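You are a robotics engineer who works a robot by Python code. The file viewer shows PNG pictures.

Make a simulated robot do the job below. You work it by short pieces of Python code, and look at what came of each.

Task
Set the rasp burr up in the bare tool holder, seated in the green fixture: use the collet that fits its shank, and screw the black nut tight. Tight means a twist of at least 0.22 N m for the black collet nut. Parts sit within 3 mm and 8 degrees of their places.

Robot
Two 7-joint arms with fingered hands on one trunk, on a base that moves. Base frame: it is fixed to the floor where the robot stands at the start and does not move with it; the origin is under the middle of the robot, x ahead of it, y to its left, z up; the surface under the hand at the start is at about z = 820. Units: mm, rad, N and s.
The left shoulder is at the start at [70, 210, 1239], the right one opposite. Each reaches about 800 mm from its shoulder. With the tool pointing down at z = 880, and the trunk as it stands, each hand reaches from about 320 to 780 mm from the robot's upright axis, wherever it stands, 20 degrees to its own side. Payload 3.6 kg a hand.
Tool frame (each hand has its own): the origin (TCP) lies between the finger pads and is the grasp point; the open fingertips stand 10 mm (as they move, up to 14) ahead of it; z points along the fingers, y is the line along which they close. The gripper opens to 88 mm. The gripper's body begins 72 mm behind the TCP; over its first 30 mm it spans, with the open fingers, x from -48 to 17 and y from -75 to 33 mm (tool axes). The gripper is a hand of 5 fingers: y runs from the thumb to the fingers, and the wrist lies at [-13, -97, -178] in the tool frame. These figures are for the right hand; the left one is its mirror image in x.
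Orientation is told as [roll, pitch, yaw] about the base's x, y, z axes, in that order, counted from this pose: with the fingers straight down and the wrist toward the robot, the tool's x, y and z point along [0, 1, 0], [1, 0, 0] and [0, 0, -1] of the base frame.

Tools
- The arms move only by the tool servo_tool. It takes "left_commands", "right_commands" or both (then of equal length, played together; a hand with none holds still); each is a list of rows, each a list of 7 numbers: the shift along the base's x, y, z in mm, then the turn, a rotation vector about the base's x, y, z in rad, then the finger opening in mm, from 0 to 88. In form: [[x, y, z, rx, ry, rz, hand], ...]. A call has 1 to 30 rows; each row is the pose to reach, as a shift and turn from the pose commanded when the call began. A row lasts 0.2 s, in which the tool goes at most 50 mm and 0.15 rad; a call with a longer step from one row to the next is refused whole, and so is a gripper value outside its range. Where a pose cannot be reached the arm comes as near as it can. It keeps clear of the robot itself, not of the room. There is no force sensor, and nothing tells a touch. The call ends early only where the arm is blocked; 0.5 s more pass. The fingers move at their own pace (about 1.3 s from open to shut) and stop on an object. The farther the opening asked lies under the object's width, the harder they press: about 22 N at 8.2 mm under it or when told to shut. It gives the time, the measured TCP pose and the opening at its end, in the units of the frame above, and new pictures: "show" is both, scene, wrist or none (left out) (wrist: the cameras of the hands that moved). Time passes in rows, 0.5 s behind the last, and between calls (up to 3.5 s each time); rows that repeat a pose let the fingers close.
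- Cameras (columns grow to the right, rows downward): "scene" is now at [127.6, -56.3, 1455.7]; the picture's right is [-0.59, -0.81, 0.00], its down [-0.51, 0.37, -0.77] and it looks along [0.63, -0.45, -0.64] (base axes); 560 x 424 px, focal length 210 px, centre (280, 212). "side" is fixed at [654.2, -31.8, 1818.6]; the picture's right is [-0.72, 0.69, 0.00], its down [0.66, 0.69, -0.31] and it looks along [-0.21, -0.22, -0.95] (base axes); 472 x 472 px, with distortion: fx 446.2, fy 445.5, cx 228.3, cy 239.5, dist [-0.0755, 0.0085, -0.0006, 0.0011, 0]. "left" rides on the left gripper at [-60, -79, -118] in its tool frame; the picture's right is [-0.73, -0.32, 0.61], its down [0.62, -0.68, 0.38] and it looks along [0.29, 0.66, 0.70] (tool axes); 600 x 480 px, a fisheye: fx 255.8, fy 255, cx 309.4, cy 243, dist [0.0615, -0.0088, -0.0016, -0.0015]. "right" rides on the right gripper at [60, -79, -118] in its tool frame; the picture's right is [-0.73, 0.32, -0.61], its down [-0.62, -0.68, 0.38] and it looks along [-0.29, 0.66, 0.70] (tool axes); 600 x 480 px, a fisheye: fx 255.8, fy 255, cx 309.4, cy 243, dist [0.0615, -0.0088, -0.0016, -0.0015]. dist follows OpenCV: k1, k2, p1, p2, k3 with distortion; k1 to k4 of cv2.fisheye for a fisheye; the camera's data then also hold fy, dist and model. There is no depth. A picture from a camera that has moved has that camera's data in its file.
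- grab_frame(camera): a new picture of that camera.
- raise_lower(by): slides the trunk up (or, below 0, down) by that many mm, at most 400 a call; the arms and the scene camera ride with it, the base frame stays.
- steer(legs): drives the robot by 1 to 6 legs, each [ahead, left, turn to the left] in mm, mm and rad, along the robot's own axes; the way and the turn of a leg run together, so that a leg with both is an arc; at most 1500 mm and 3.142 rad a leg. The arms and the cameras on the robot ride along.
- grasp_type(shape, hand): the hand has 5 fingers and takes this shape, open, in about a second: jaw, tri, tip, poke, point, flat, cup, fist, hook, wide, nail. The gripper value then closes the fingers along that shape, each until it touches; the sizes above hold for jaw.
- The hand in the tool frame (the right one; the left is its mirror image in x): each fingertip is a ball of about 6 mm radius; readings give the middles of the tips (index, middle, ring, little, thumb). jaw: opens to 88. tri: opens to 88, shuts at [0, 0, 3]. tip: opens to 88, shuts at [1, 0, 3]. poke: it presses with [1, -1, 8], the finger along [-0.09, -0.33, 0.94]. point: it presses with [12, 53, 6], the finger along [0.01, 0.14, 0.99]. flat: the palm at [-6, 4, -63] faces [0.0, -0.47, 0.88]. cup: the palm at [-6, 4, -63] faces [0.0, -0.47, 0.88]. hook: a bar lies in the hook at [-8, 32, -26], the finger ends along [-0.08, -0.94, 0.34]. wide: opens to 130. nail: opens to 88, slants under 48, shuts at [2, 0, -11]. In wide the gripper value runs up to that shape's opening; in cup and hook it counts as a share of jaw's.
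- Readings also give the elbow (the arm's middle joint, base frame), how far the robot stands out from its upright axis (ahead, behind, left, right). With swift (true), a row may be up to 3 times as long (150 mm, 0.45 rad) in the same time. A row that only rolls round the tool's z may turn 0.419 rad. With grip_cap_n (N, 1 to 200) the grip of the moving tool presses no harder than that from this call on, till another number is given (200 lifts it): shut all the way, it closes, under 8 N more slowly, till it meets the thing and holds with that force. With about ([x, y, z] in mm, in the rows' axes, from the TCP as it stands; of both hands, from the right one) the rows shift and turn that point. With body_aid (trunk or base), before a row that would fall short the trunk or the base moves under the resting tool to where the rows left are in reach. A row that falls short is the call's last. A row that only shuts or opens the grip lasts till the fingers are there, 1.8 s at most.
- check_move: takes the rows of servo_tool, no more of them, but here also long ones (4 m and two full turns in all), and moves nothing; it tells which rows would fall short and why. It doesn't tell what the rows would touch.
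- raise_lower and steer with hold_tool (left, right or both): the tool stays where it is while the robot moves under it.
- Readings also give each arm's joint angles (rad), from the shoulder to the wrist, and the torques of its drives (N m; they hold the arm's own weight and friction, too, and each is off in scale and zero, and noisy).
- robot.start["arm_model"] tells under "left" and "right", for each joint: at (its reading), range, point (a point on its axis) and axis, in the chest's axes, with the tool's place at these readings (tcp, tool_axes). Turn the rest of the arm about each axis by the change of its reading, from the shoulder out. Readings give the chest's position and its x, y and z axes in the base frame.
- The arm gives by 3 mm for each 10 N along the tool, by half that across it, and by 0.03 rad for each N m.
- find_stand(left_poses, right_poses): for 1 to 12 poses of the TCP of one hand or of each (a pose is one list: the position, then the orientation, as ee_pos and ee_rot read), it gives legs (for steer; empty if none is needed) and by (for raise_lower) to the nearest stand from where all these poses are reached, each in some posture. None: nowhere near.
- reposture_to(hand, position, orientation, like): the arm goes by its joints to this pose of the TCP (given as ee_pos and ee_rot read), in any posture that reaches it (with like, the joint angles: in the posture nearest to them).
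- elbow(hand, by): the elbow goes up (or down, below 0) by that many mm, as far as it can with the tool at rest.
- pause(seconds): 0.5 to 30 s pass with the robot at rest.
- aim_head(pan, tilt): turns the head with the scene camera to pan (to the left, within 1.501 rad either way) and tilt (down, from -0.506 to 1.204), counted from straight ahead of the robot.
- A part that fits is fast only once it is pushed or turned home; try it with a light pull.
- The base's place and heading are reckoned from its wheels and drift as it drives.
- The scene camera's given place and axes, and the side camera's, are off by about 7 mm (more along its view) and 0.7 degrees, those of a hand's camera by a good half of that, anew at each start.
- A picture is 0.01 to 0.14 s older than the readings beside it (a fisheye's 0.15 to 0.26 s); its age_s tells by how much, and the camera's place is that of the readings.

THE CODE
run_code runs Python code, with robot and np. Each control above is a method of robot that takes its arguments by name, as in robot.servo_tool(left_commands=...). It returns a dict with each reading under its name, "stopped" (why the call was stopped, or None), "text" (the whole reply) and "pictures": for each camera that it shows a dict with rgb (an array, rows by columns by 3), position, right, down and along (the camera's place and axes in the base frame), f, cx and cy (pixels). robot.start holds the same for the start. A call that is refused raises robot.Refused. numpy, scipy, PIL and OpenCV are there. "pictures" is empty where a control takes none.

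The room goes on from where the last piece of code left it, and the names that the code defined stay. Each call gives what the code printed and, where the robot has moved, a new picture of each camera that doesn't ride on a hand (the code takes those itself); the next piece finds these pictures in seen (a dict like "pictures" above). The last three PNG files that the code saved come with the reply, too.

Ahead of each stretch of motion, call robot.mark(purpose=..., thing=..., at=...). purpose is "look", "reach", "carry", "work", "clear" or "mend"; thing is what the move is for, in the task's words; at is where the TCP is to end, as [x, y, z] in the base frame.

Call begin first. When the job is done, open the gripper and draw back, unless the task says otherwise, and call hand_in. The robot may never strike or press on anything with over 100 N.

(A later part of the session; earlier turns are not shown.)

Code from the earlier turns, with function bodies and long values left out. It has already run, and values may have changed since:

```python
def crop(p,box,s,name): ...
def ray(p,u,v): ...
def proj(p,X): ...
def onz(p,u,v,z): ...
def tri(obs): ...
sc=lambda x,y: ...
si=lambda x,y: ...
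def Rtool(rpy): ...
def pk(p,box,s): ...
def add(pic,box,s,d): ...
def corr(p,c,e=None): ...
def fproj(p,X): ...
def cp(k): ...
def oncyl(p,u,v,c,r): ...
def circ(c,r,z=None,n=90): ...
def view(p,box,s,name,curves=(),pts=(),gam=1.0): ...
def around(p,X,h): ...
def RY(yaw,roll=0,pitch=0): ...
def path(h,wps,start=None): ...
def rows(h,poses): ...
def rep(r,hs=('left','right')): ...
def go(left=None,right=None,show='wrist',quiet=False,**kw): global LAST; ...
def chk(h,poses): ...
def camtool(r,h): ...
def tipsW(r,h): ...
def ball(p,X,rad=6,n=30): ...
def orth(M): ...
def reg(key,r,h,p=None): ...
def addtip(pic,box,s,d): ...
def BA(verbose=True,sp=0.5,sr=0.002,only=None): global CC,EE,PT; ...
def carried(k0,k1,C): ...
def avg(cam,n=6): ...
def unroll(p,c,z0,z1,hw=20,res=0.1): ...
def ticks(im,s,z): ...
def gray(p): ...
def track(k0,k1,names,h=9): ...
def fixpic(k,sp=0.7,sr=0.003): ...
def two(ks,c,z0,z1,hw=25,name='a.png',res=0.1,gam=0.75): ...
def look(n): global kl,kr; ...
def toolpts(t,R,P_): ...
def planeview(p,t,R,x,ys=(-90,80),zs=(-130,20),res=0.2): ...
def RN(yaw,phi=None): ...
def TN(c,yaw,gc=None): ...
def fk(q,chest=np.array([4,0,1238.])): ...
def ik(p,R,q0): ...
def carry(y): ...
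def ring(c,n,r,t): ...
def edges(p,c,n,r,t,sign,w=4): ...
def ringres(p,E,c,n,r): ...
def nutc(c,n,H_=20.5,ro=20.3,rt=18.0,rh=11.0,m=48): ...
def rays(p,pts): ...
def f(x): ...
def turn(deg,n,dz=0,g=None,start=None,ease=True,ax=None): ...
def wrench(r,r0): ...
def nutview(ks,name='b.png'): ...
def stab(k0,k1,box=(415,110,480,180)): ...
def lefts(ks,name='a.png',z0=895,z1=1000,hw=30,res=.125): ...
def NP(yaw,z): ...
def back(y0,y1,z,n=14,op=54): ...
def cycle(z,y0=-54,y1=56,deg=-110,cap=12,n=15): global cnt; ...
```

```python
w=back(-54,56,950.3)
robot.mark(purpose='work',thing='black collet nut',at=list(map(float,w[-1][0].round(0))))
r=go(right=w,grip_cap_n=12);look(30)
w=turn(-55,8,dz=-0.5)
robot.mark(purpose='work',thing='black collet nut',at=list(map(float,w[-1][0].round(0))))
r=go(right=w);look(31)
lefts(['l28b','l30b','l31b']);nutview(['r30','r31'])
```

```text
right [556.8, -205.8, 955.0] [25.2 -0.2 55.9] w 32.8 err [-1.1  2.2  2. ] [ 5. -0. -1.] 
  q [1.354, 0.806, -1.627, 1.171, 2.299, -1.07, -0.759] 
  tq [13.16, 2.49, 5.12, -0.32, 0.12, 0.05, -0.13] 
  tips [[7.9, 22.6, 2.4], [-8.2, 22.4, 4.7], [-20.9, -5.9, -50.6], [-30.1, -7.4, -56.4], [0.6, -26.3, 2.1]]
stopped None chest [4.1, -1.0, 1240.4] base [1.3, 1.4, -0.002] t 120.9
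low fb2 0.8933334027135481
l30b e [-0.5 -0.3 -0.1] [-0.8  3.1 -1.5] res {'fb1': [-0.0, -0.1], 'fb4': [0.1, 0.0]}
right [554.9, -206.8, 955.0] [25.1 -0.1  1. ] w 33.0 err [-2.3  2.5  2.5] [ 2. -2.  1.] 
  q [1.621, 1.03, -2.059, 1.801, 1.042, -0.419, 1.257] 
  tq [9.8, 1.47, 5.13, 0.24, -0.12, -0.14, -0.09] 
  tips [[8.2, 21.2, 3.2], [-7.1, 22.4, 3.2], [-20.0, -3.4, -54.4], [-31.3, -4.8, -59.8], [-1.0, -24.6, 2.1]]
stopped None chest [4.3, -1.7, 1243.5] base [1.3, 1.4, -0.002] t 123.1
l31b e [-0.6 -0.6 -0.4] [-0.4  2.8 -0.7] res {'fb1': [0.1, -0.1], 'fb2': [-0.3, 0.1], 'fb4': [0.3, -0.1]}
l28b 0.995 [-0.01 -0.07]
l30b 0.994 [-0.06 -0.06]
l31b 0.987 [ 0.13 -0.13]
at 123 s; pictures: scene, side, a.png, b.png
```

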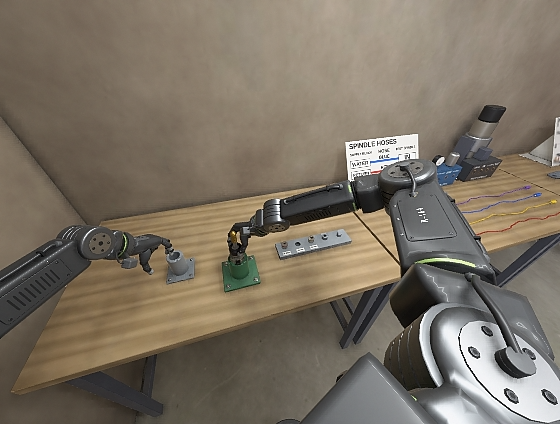

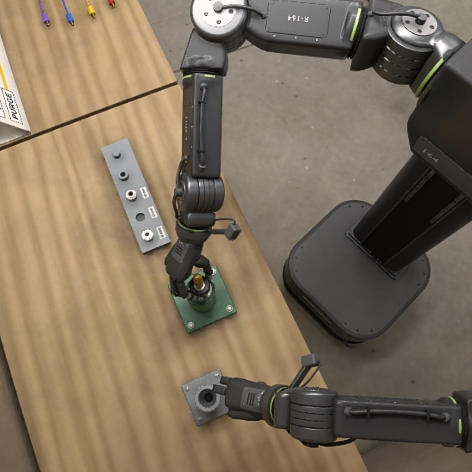

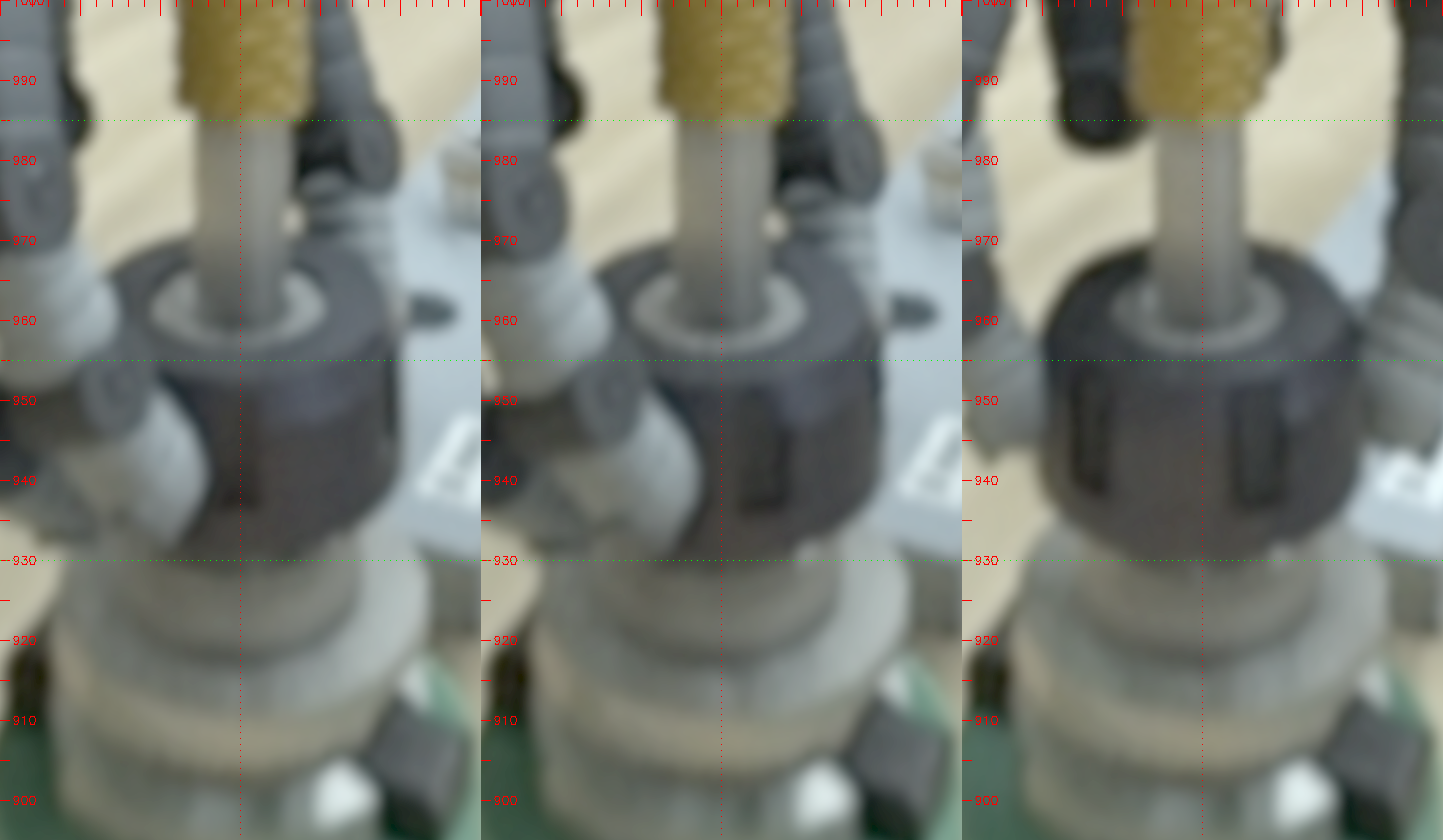

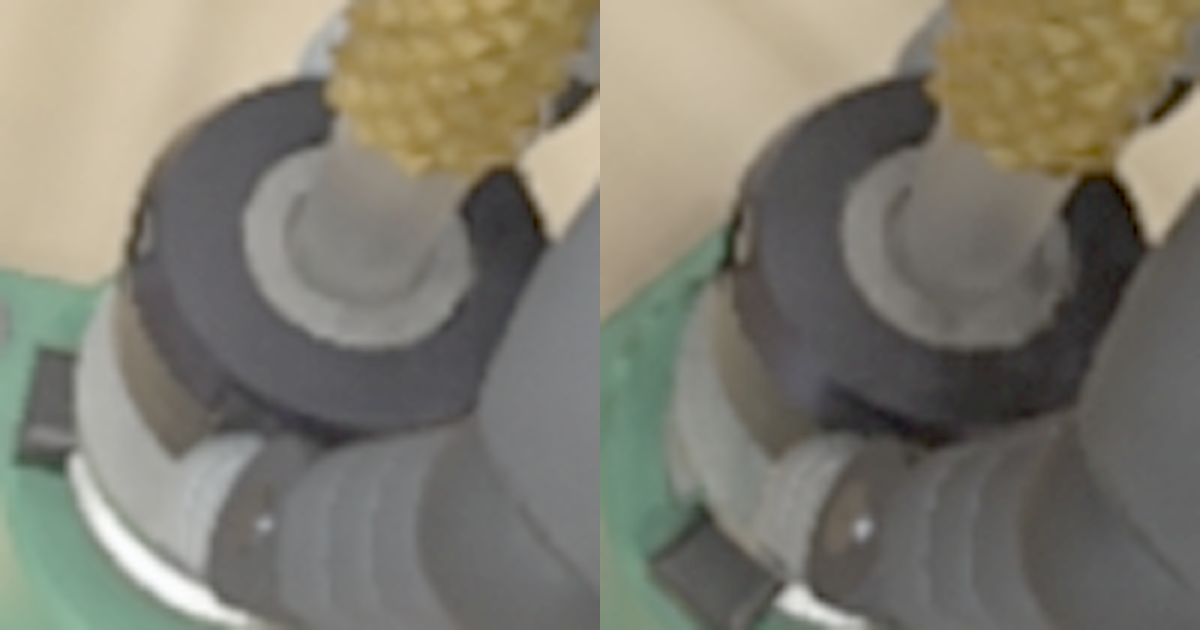

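```python
w=turn(-40,7,dz=-0.2)
robot.mark(purpose='work',thing='black collet nut',at=list(map(float,w[-1][0].round(0))))
r=go(right=w);look(32)
lefts(['l30b','l31b','l32b']);nutview(['r31','r32'])
```

```text
right [556.5, -207.5, 956.4] [ 25.   -0.1 -39. ] w 32.9 err [0.3 2.  4.1] [-0. -1. -0.] 
  q [1.454, 0.956, -1.843, 2.0, 0.536, -1.136, 2.224] 
  tq [10.05, 1.6, 5.33, 1.51, -0.2, -0.45, -0.08] 
  tips [[8.2, 21.2, 3.2], [-7.1, 22.4, 3.2], [-20.0, -3.4, -54.4], [-31.3, -4.8, -59.8], [-1.0, -24.6, 2.1]]
stopped None chest [4.9, -0.2, 1236.0] base [1.3, 1.4, -0.002] t 124.9
low fb1 0.6696770841825247
l32b e [-0.4 -0.4 -0.4] [-0.2  1.9 -1.2] res {'fb2': [-0.2, 0.1], 'fb4': [0.3, -0.1]}
l30b 0.994 [-0.06 -0.06]
l31b 0.987 [ 0.13 -0.13]
l32b 0.923 [0.88 0.4 ]
at 125 s; pictures: scene, side, a.png, b.png
```

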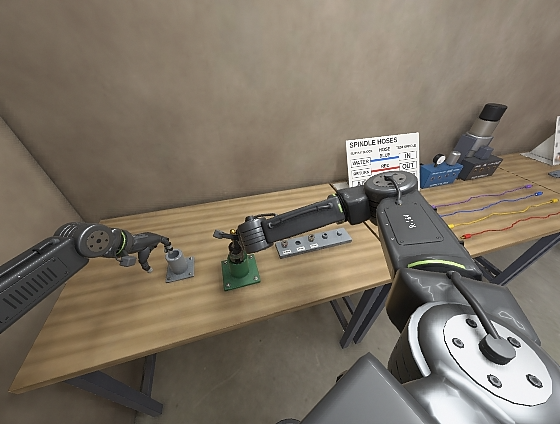

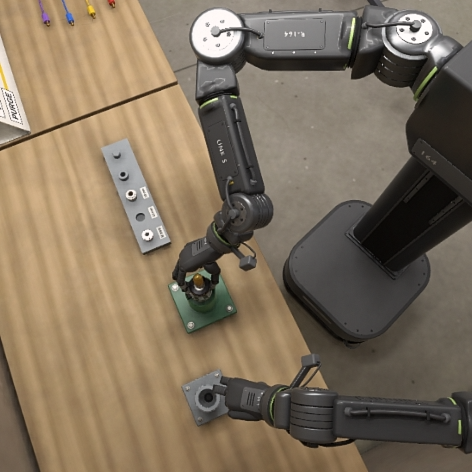

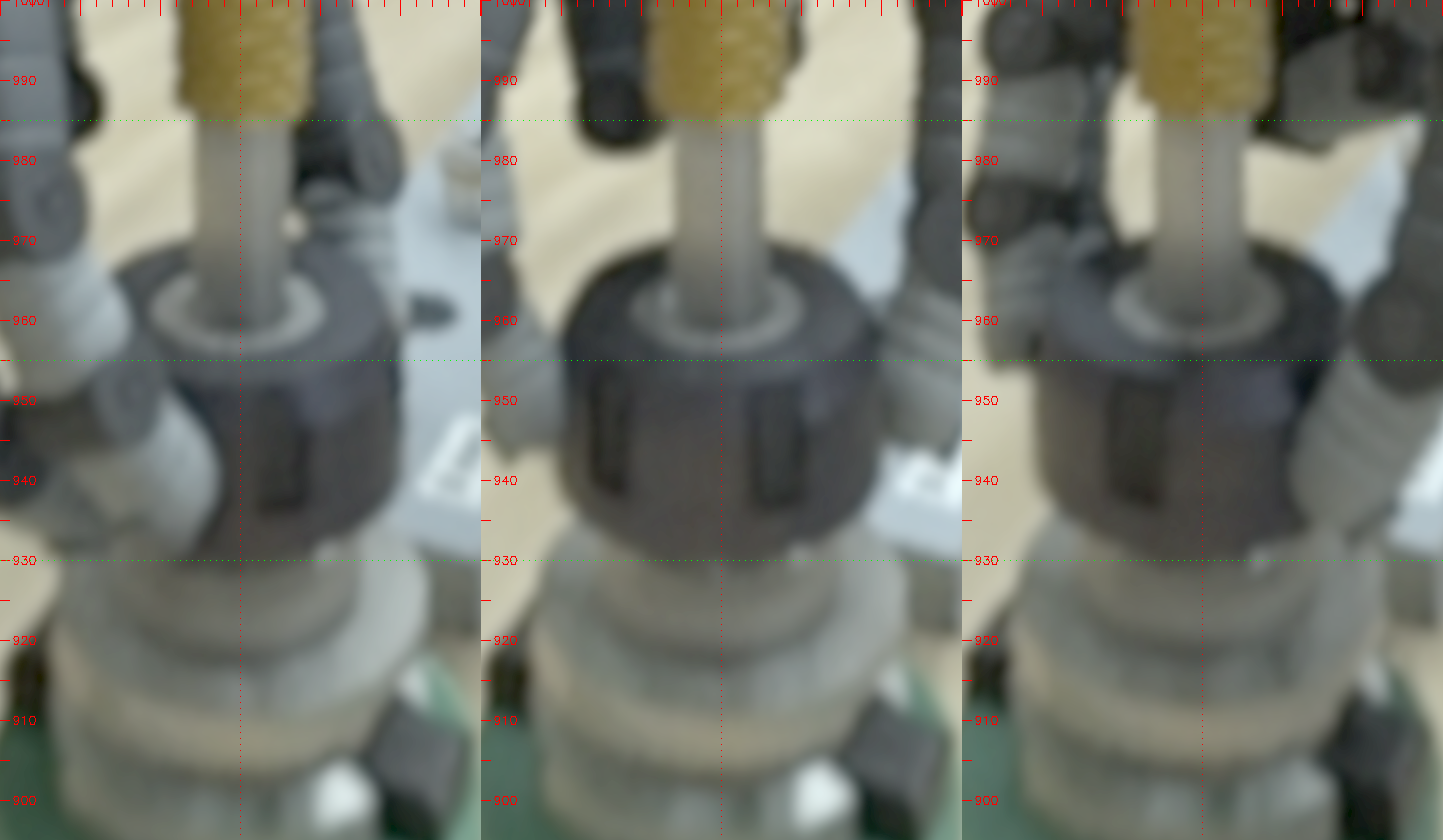

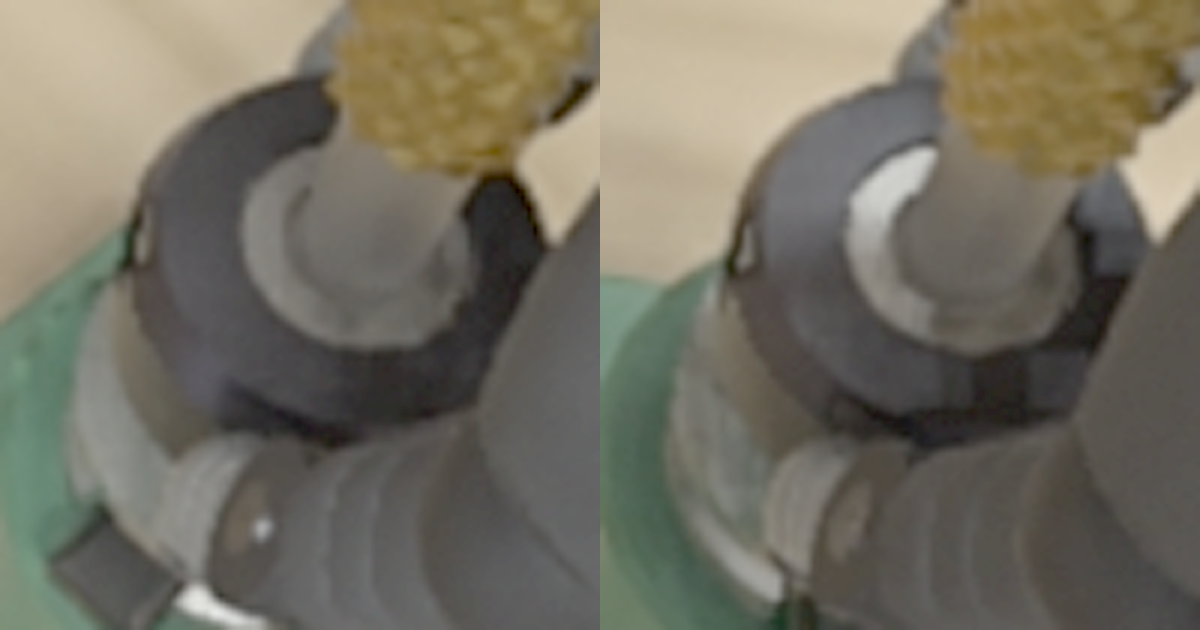

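```python
w=back(-39,56,950.0,n=13)
robot.mark(purpose='work',thing='black collet nut',at=list(map(float,w[-1][0].round(0))))
r=go(right=w,grip_cap_n=12);look(33)
w=turn(-50,8,dz=-0.4)
robot.mark(purpose='work',thing='black collet nut',at=list(map(float,w[-1][0].round(0))))
r=go(right=w);look(34)
lefts(['l32b','l33b','l34b']);nutview(['r33','r34'])
```

```text
right [557.0, -204.7, 955.6] [25.2  0.1 55.9] w 33.9 err [-0.9  3.3  2.9] [ 1.  4. -1.] 
  q [1.388, 0.801, -1.684, 1.168, 2.337, -1.056, -0.771] 
  tq [13.15, 2.07, 5.65, -0.31, 0.29, -0.13, -0.11] 
  tips [[6.7, 21.3, 4.1], [-7.5, 21.9, 2.3], [-20.1, -6.4, -49.9], [-30.1, -6.4, -55.2], [-0.4, -27.2, 3.0]]
stopped None chest [4.7, 0.4, 1238.5] base [1.3, 1.4, -0.002] t 130.5
l33b e [-0.6 -0.4 -0.1] [-0.3  2.8 -1.1] res {'fb1': [0.1, -0.2], 'fb2': [-0.1, 0.1], 'fb4': [0.1, 0.0]}
right [556.4, -207.9, 954.6] [25.  -0.2  6.1] w 31.7 err [-0.9  1.3  2.3] [ 1. -4.  1.] 
  q [1.709, 1.009, -2.157, 1.77, 1.279, -0.346, 1.007] 
  tq [9.23, -0.91, 4.28, 0.61, -0.05, -0.31, -0.09] 
  tips [[7.3, 21.2, 3.5], [-7.2, 21.9, 3.8], [-20.9, -4.5, -55.7], [-30.9, -4.7, -59.0], [0.9, -26.4, 2.5]]
stopped None chest [5.2, -0.2, 1236.2] base [1.3, 1.4, -0.002] t 132.7
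l34b e [-0.6 -0.5 -0.5] [ 0.2  2.4 -1. ] res {'fb1': [0.1, -0.1], 'fb2': [-0.2, 0.2], 'fb4': [0.3, -0.1]}
l32b 0.923 [0.88 0.4 ]
l33b 0.993 [0.01 0.03]
l34b 0.989 [ 0.25 -0.09]
at 133 s; pictures: scene, side, a.png, b.png
```

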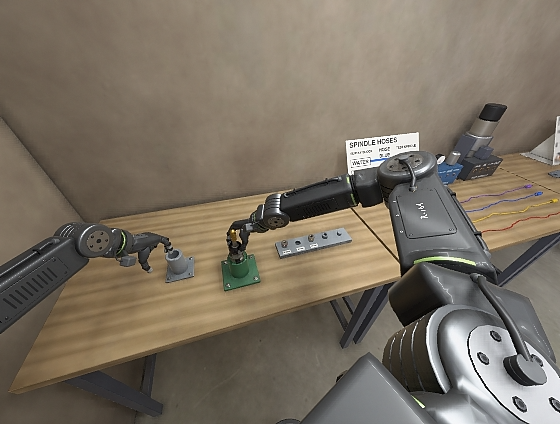

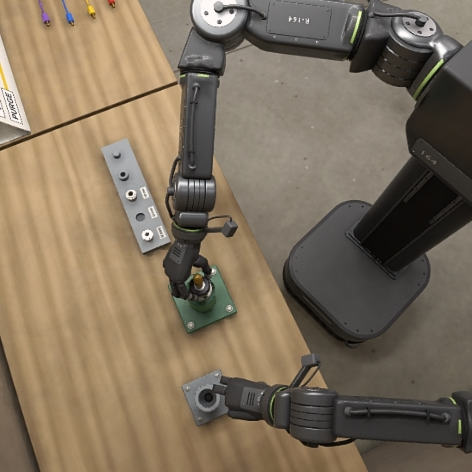

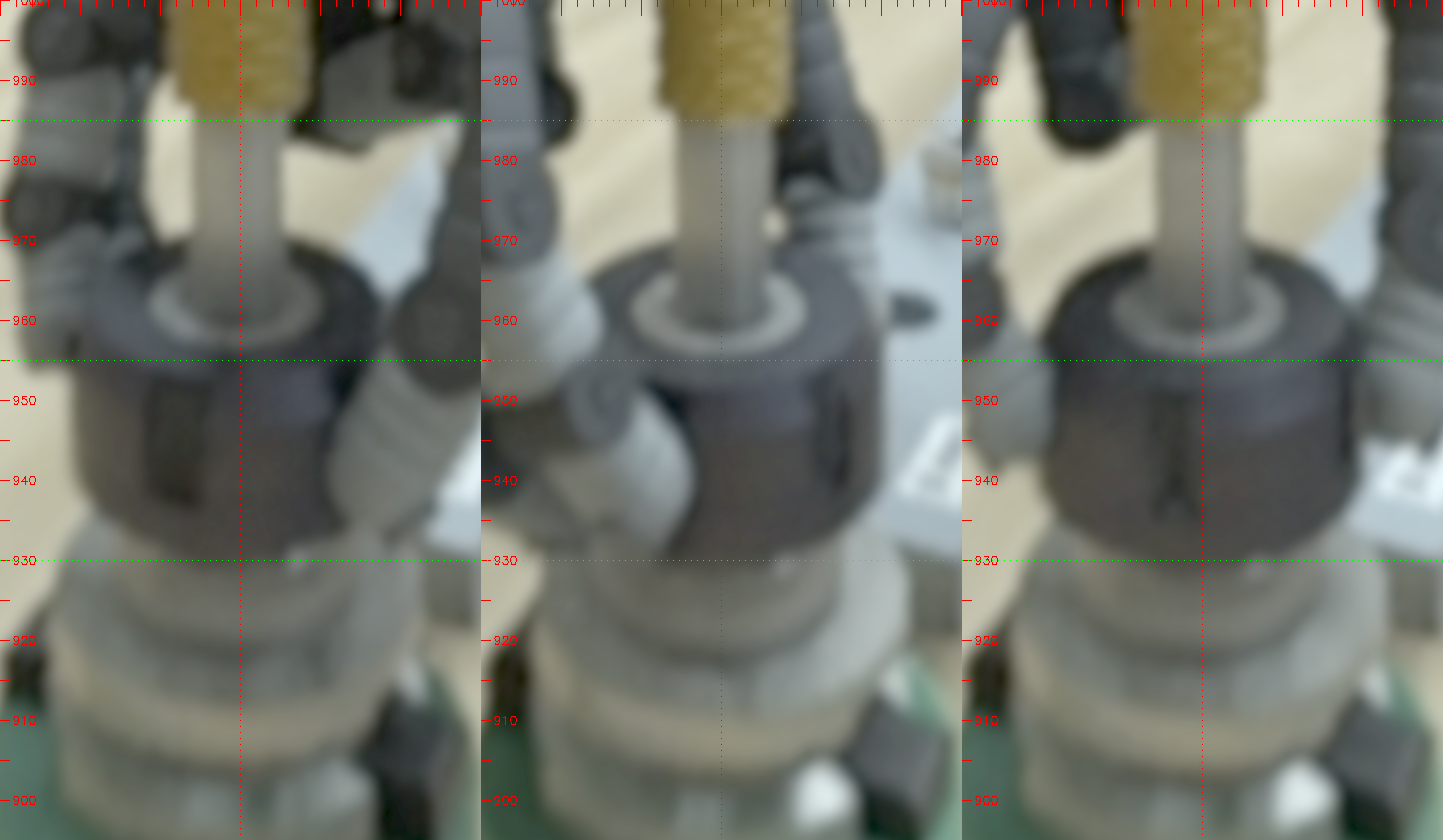

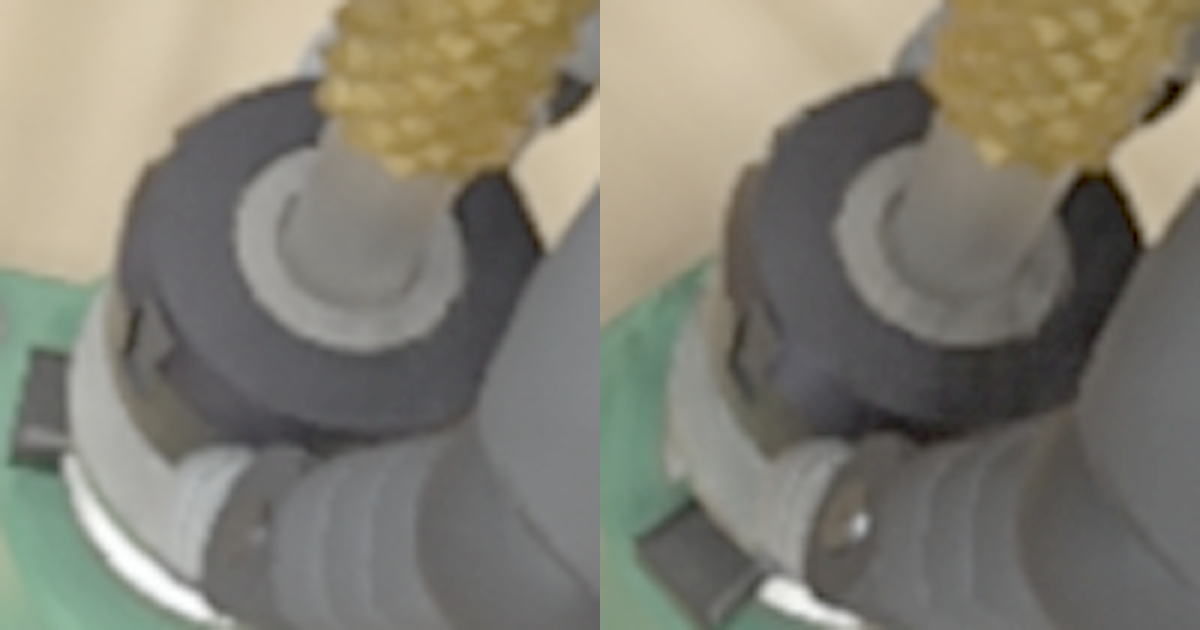

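```python
w=turn(-50,8,dz=-0.2)
robot.mark(purpose='work',thing='black collet nut',at=list(map(float,w[-1][0].round(0))))
r=go(right=w);look(35)
lefts(['l33b','l34b','l35b']);nutview(['r34','r35'])
```

```text
right [556.7, -208.4, 953.7] [ 25.   -0.2 -43.8] w 32.8 err [0.6 1.1 1.6] [-2. -3.  4.] 
  q [1.398, 0.929, -1.794, 1.991, 0.511, -1.227, 2.286] 
  tq [8.86, 1.53, 4.2, 1.58, 0.2, -0.21, -0.13] 
  tips [[6.5, 20.7, 2.8], [-7.2, 21.9, 3.8], [-20.9, -4.5, -55.7], [-30.9, -4.7, -59.0], [0.9, -26.4, 2.5]]
stopped None chest [4.1, -0.6, 1241.7] base [1.3, 1.4, -0.002] t 134.8
low fb1 0.5077910503837935
l35b e [-0.4 -0.4 -0.5] [ 0.1  2.2 -0.7] res {'fb2': [-0.2, 0.1], 'fb4': [0.3, -0.1]}
l33b 0.993 [0.01 0.03]
l34b 0.989 [ 0.25 -0.09]
l35b 0.921 [0.82 0.15]
at 135 s; pictures: scene, side, a.png, b.png
```

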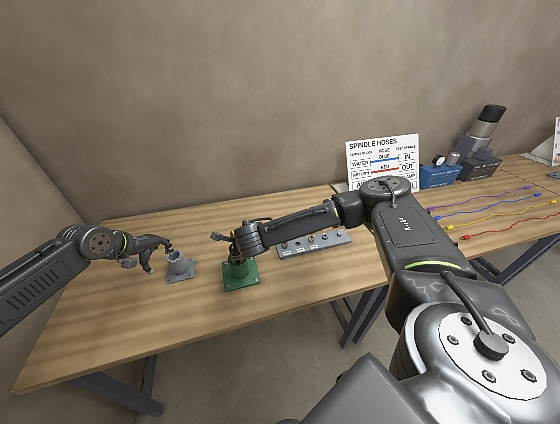

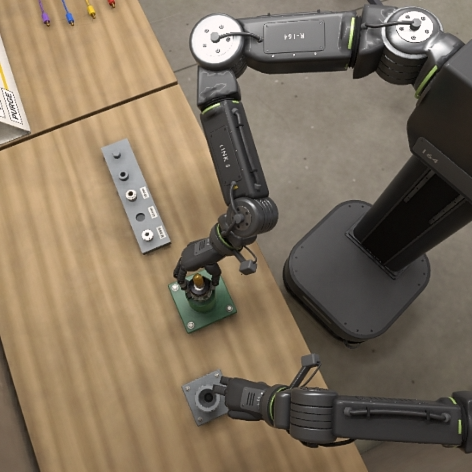

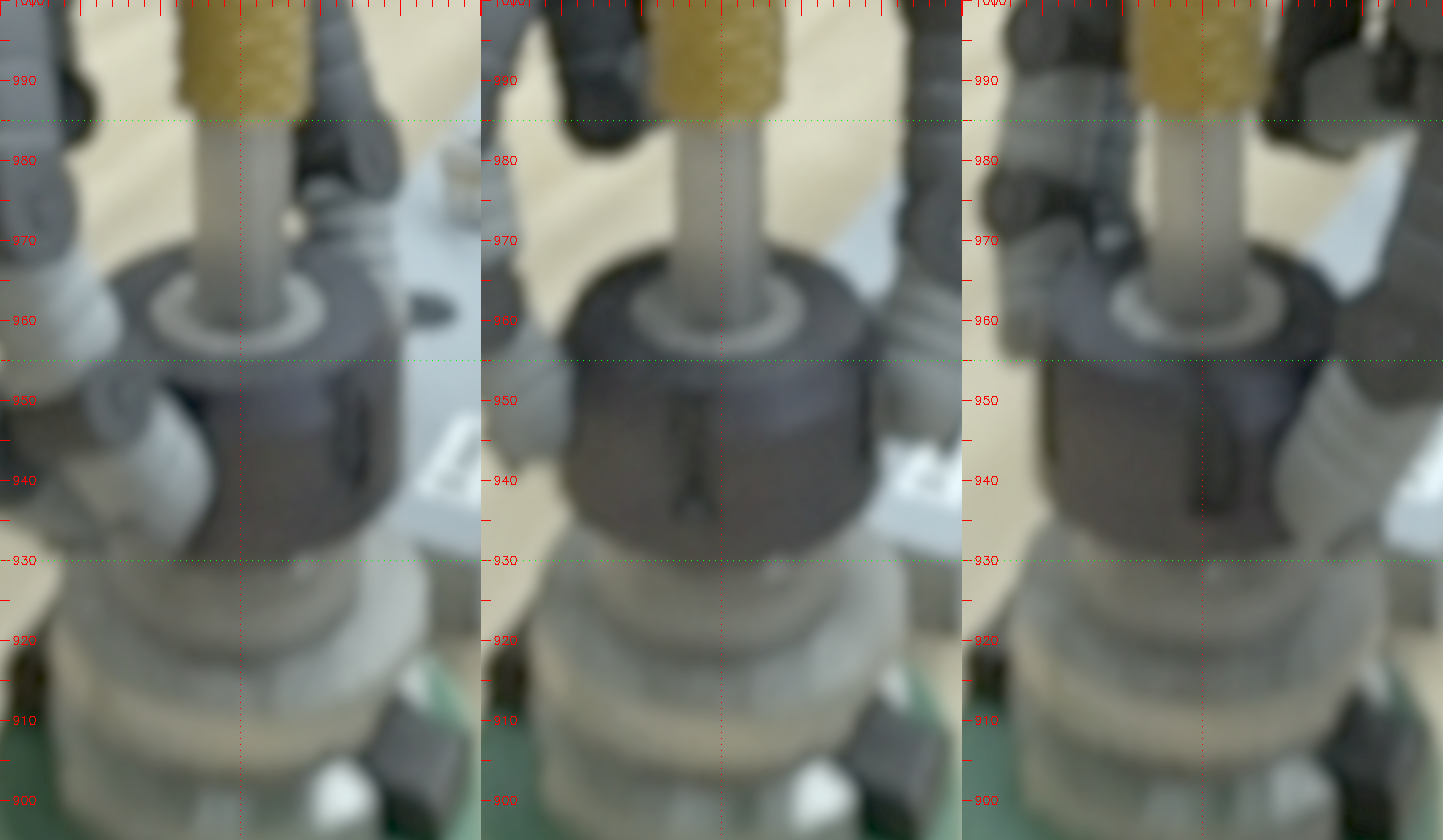

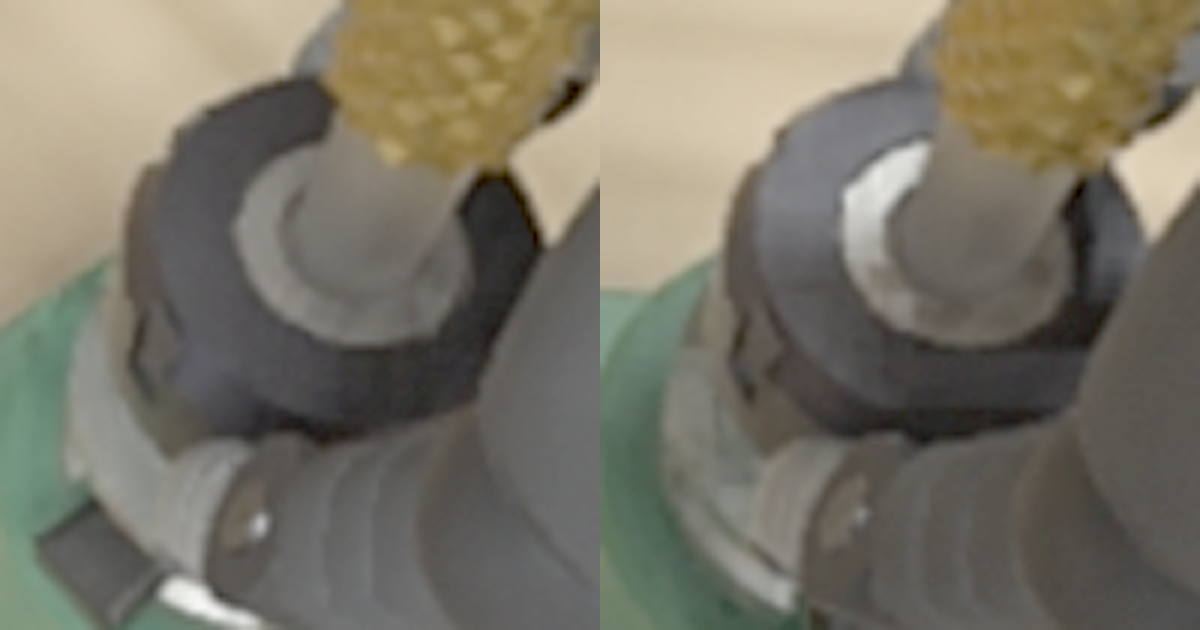

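```python
w=back(-44,56,949.7,n=13)
robot.mark(purpose='work',thing='black collet nut',at=list(map(float,w[-1][0].round(0))))
r=go(right=w,grip_cap_n=12);look(36)
w=turn(-50,8,dz=-0.4)
robot.mark(purpose='work',thing='black collet nut',at=list(map(float,w[-1][0].round(0))))
r=go(right=w);look(37)
lefts(['l35b','l36b','l37b']);nutview(['r36','r37'])
```

```text
right [557.2, -206.4, 954.4] [25.4 -0.2 56. ] w 35.3 err [-0.7  1.6  2. ] [7. 3. 1.] 
  q [1.342, 0.803, -1.618, 1.164, 2.295, -1.072, -0.763] 
  tq [13.41, 1.1, 5.81, 0.32, 0.53, 0.07, -0.06] 
  tips [[7.2, 22.6, 3.4], [-7.0, 23.9, 1.9], [-21.3, -6.7, -49.3], [-29.5, -6.3, -54.8], [-0.1, -26.0, 1.7]]
stopped None chest [4.0, -1.0, 1241.1] base [1.3, 1.4, -0.002] t 140.0
low fb2 0.8853529835693863
l36b e [-0.1  0.3 -0.2] [2.3 0.8 0. ] res {'fb1': [0.0, 0.0], 'fb4': [-0.0, 0.1]}
right [556.1, -207.4, 954.0] [25.  -0.2  6. ] w 34.0 err [-1.2  1.8  2. ] [ 1. -4. -1.] 
  q [1.656, 1.018, -2.101, 1.765, 1.262, -0.363, 0.995] 
  tq [10.49, 0.44, 5.36, 0.44, -0.05, 0.24, -0.05] 
  tips [[7.4, 22.3, 3.2], [-8.3, 21.7, 2.8], [-21.1, -4.0, -54.8], [-30.4, -5.3, -58.7], [-0.1, -26.0, 1.7]]
stopped None chest [4.2, -2.7, 1239.7] base [1.3, 1.4, -0.002] t 142.4
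l37b e [-0.3  0.2 -0.2] [1.1 1.2 0.1] res {'fb1': [0.2, 0.1], 'fb2': [-0.2, 0.0], 'fb4': [0.0, -0.1]}
l35b 0.921 [0.82 0.15]
l36b 0.994 [-0.06 -0.01]
l37b 0.989 [0.14 0.13]
at 142 s; pictures: scene, side, a.png, b.png
```

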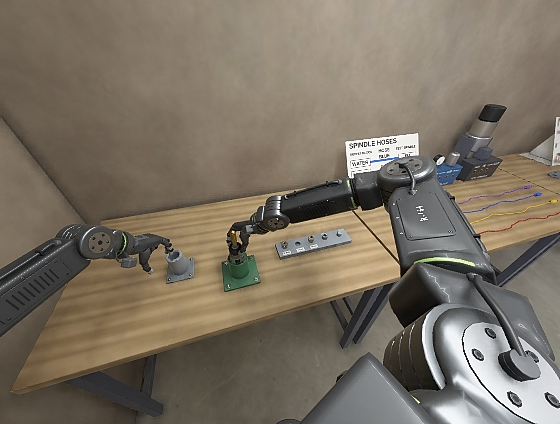

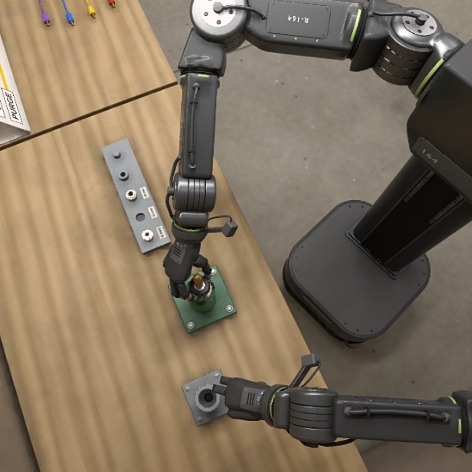

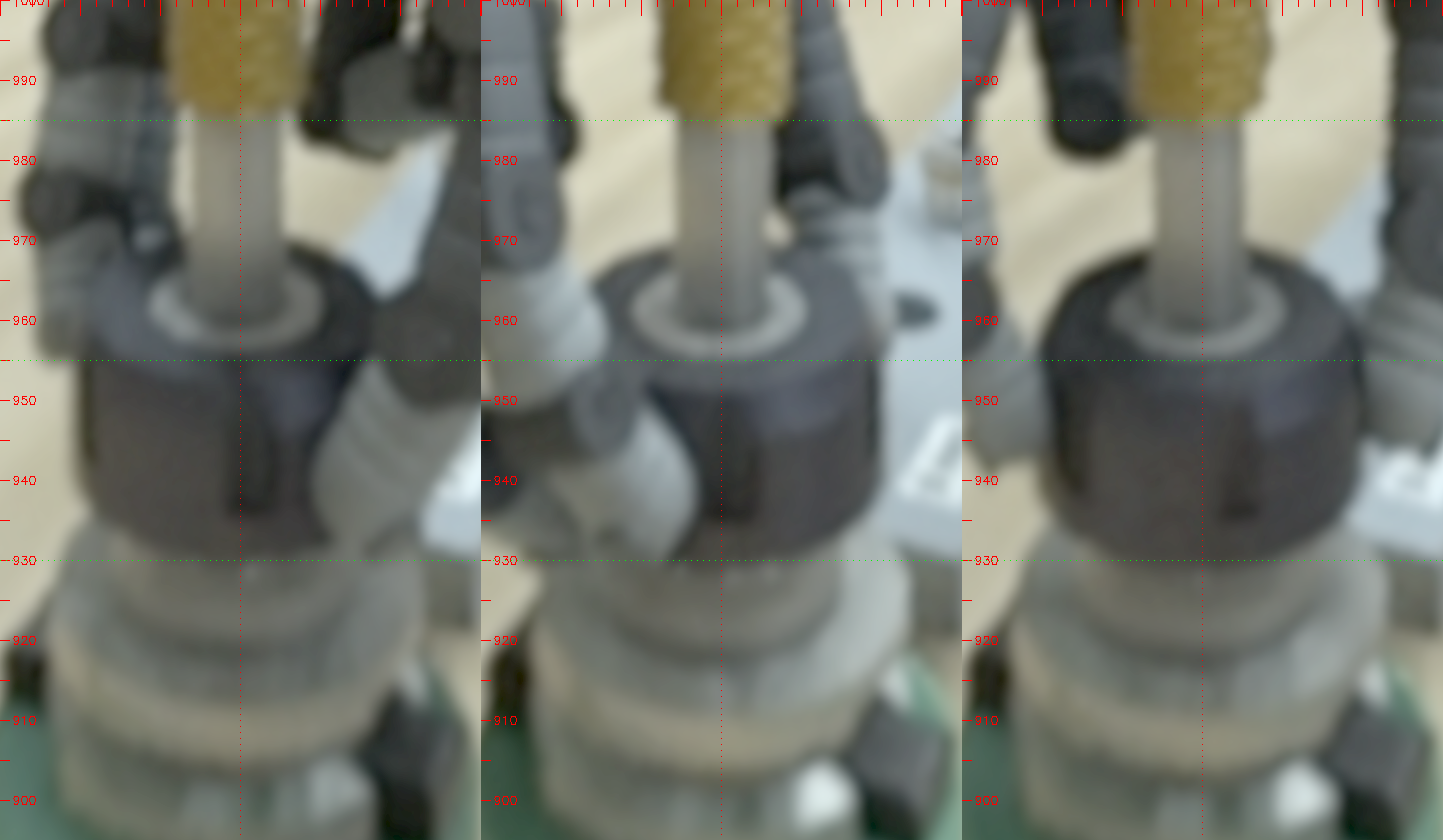

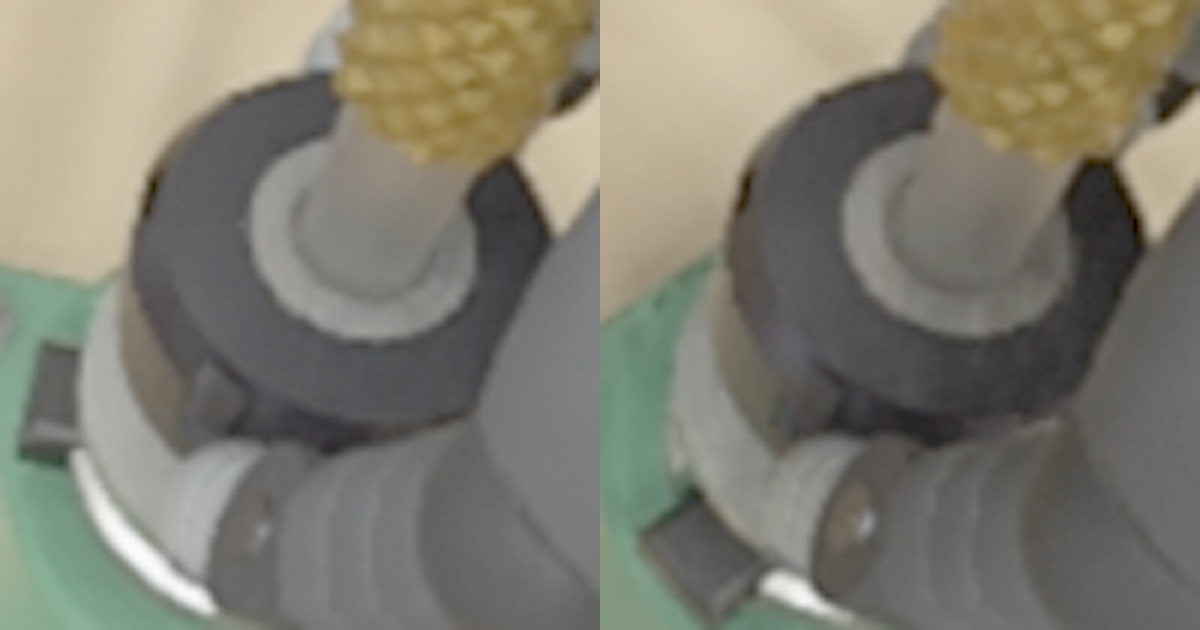

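```python
w=turn(-50,8,dz=-0.2)
robot.mark(purpose='work',thing='black collet nut',at=list(map(float,w[-1][0].round(0))))
r=go(right=w);look(38)
lefts(['l36b','l37b','l38b']);nutview(['r37','r38'])
```

```text
right [554.6, -208.8, 954.2] [ 25.2   0.2 -43.9] w 33.6 err [-1.5  0.7  2.4] [5. 0. 2.] 
  q [1.417, 0.934, -1.801, 2.0, 0.532, -1.225, 2.285] 
  tq [11.77, 0.9, 5.87, 0.91, -0.56, -0.11, -0.04] 
  tips [[7.8, 23.2, 2.7], [-8.3, 21.7, 2.8], [-21.1, -4.0, -54.8], [-30.4, -5.3, -58.7], [-0.1, -26.0, 1.7]]
stopped None chest [3.7, -0.1, 1237.1] base [1.3, 1.4, -0.002] t 144.5
low fb1 0.6590117903258461
l38b e [-0.1  0.2 -0.3] [1.7 1.1 0.1] res {'fb2': [-0.0, -0.0], 'fb4': [0.1, 0.0]}
l36b 0.994 [-0.06 -0.01]
l37b 0.989 [0.14 0.13]
l38b 0.92 [0.63 0.49]
at 144 s; pictures: scene, side, a.png, b.png
```

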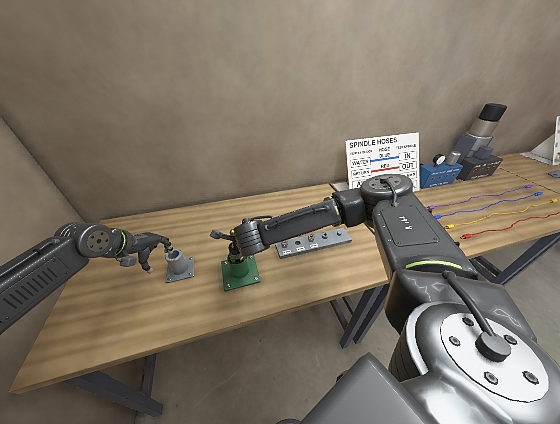

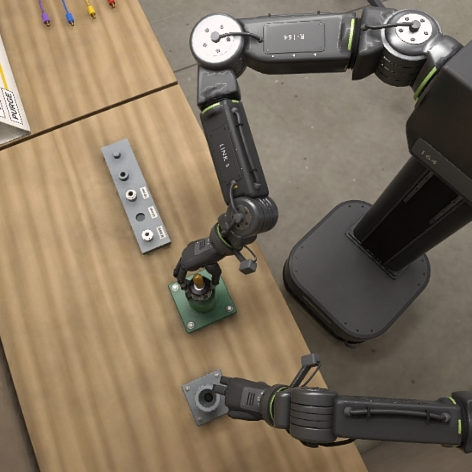

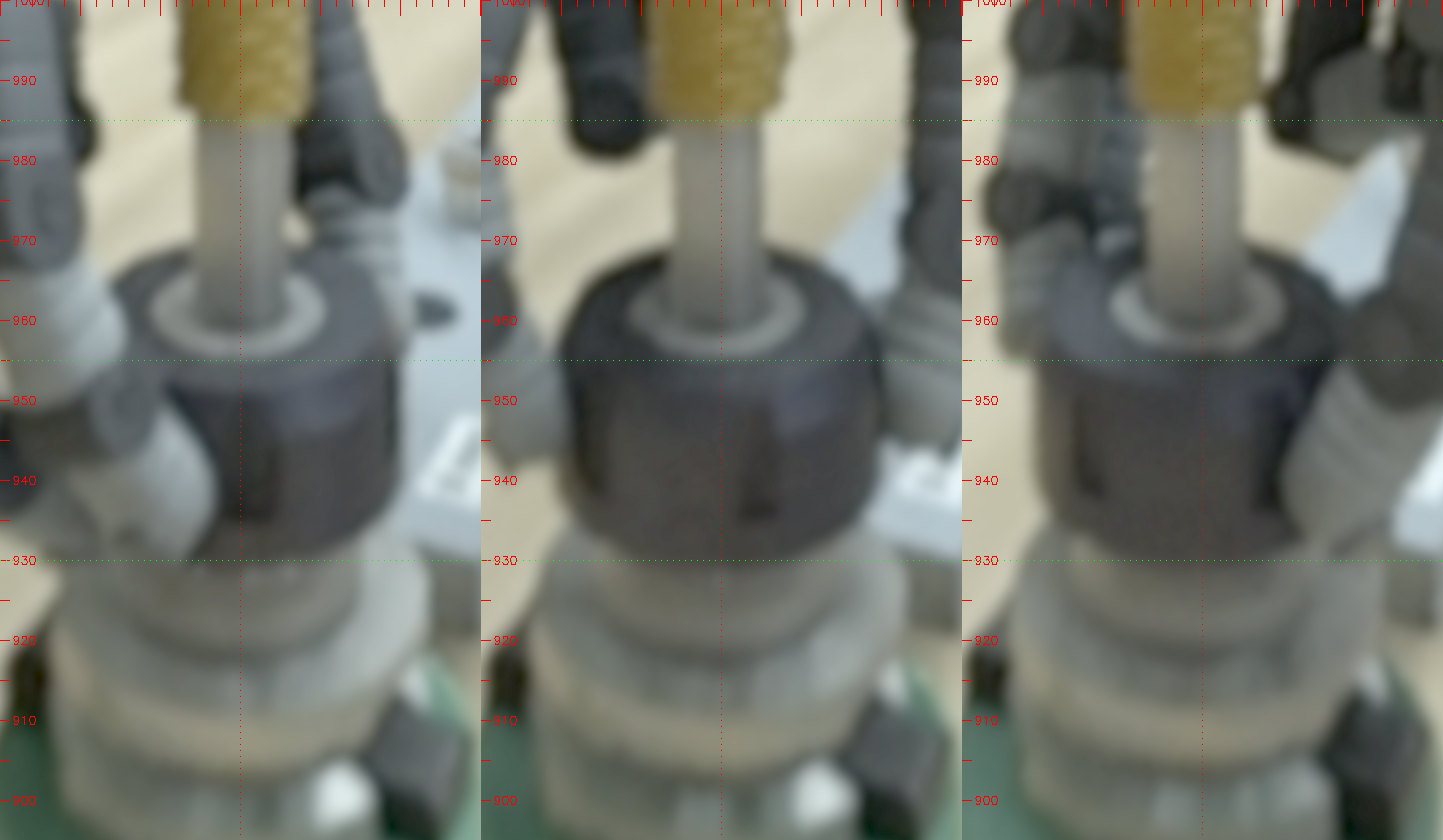

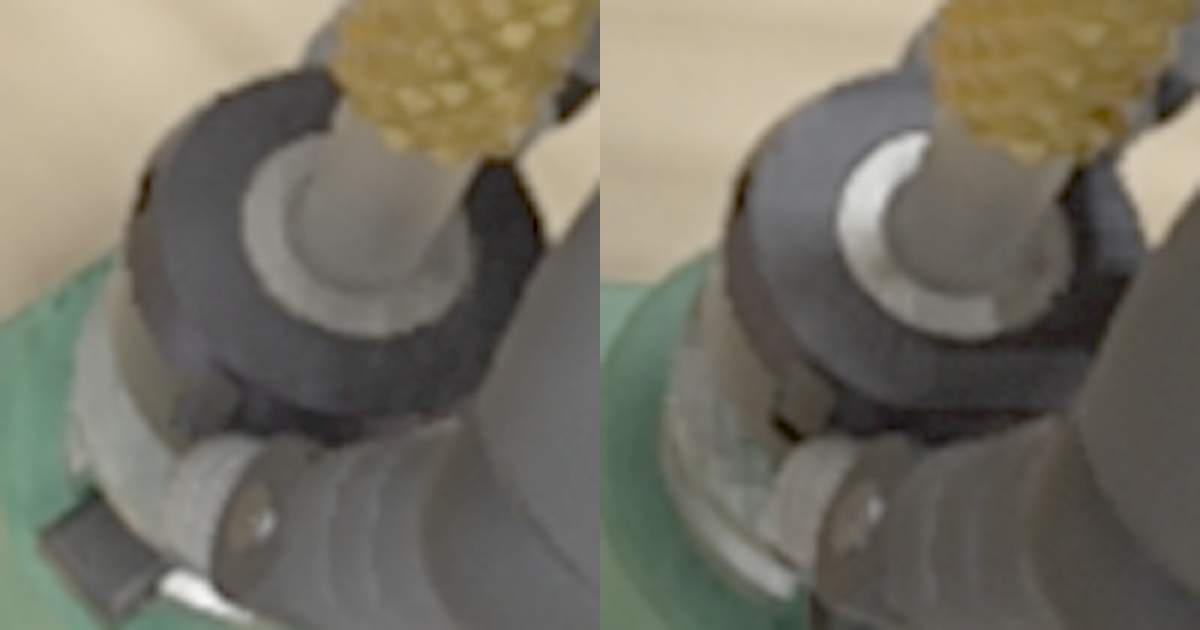

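```python
w=back(-44,56,949.3,n=13)
robot.mark(purpose='work',thing='black collet nut',at=list(map(float,w[-1][0].round(0))))
r=go(right=w,grip_cap_n=12);look(39)
w=turn(-100,14,dz=-0.5)
robot.mark(purpose='work',thing='black collet nut',at=list(map(float,w[-1][0].round(0))))
r=go(right=w);look(40)
lefts(['l38b','l39b','l40b']);nutview(['r39','r40'])
```

```text
right [556.5, -206.8, 954.0] [25.3 -0.1 55.9] w 34.6 err [-1.4  1.2  2. ] [ 5.  4. -2.] 
  q [1.375, 0.805, -1.663, 1.169, 2.327, -1.063, -0.77] 
  tq [14.14, 1.68, 5.82, 0.01, 0.37, -0.01, -0.01] 
  tips [[7.8, 23.2, 2.7], [-8.8, 23.3, 2.5], [-21.7, -6.4, -51.2], [-29.5, -7.5, -56.3], [-0.1, -26.0, 1.7]]
stopped None chest [3.6, -1.6, 1236.9] base [1.3, 1.4, -0.002] t 150.1
l39b e [-0.2  0.3 -0. ] [ 1.3  1.1 -0. ] res {'fb1': [0.1, -0.0], 'fb2': [0.0, -0.0], 'fb4': [-0.1, 0.1]}
right [554.2, -208.4, 954.1] [ 25.2   0.1 -43.7] w 33.3 err [-1.9  1.1  2.6] [ 3. -2.  5.] 
  q [1.428, 0.927, -1.831, 1.991, 0.518, -1.213, 2.306] 
  tq [11.66, 0.23, 6.59, 1.38, -0.72, 0.04, 0.05] 
  tips [[6.2, 22.1, 3.6], [-8.7, 21.9, 3.5], [-22.3, -4.8, -55.2], [-30.8, -4.6, -58.8], [-0.7, -25.1, 2.9]]
stopped None chest [3.3, -0.8, 1241.6] base [1.3, 1.4, -0.002] t 153.5
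low fb1 0.7817066526696052
l40b e [-0.2 -0.1 -0.3] [ 0.8  1.2 -0.1] res {'fb2': [-0.1, 0.0], 'fb4': [0.2, -0.0]}
l38b 0.92 [0.63 0.49]
l39b 0.993 [-0.04  0.11]
l40b 0.92 [0.43 0.99]
at 153 s; pictures: scene, side, a.png, b.png
```

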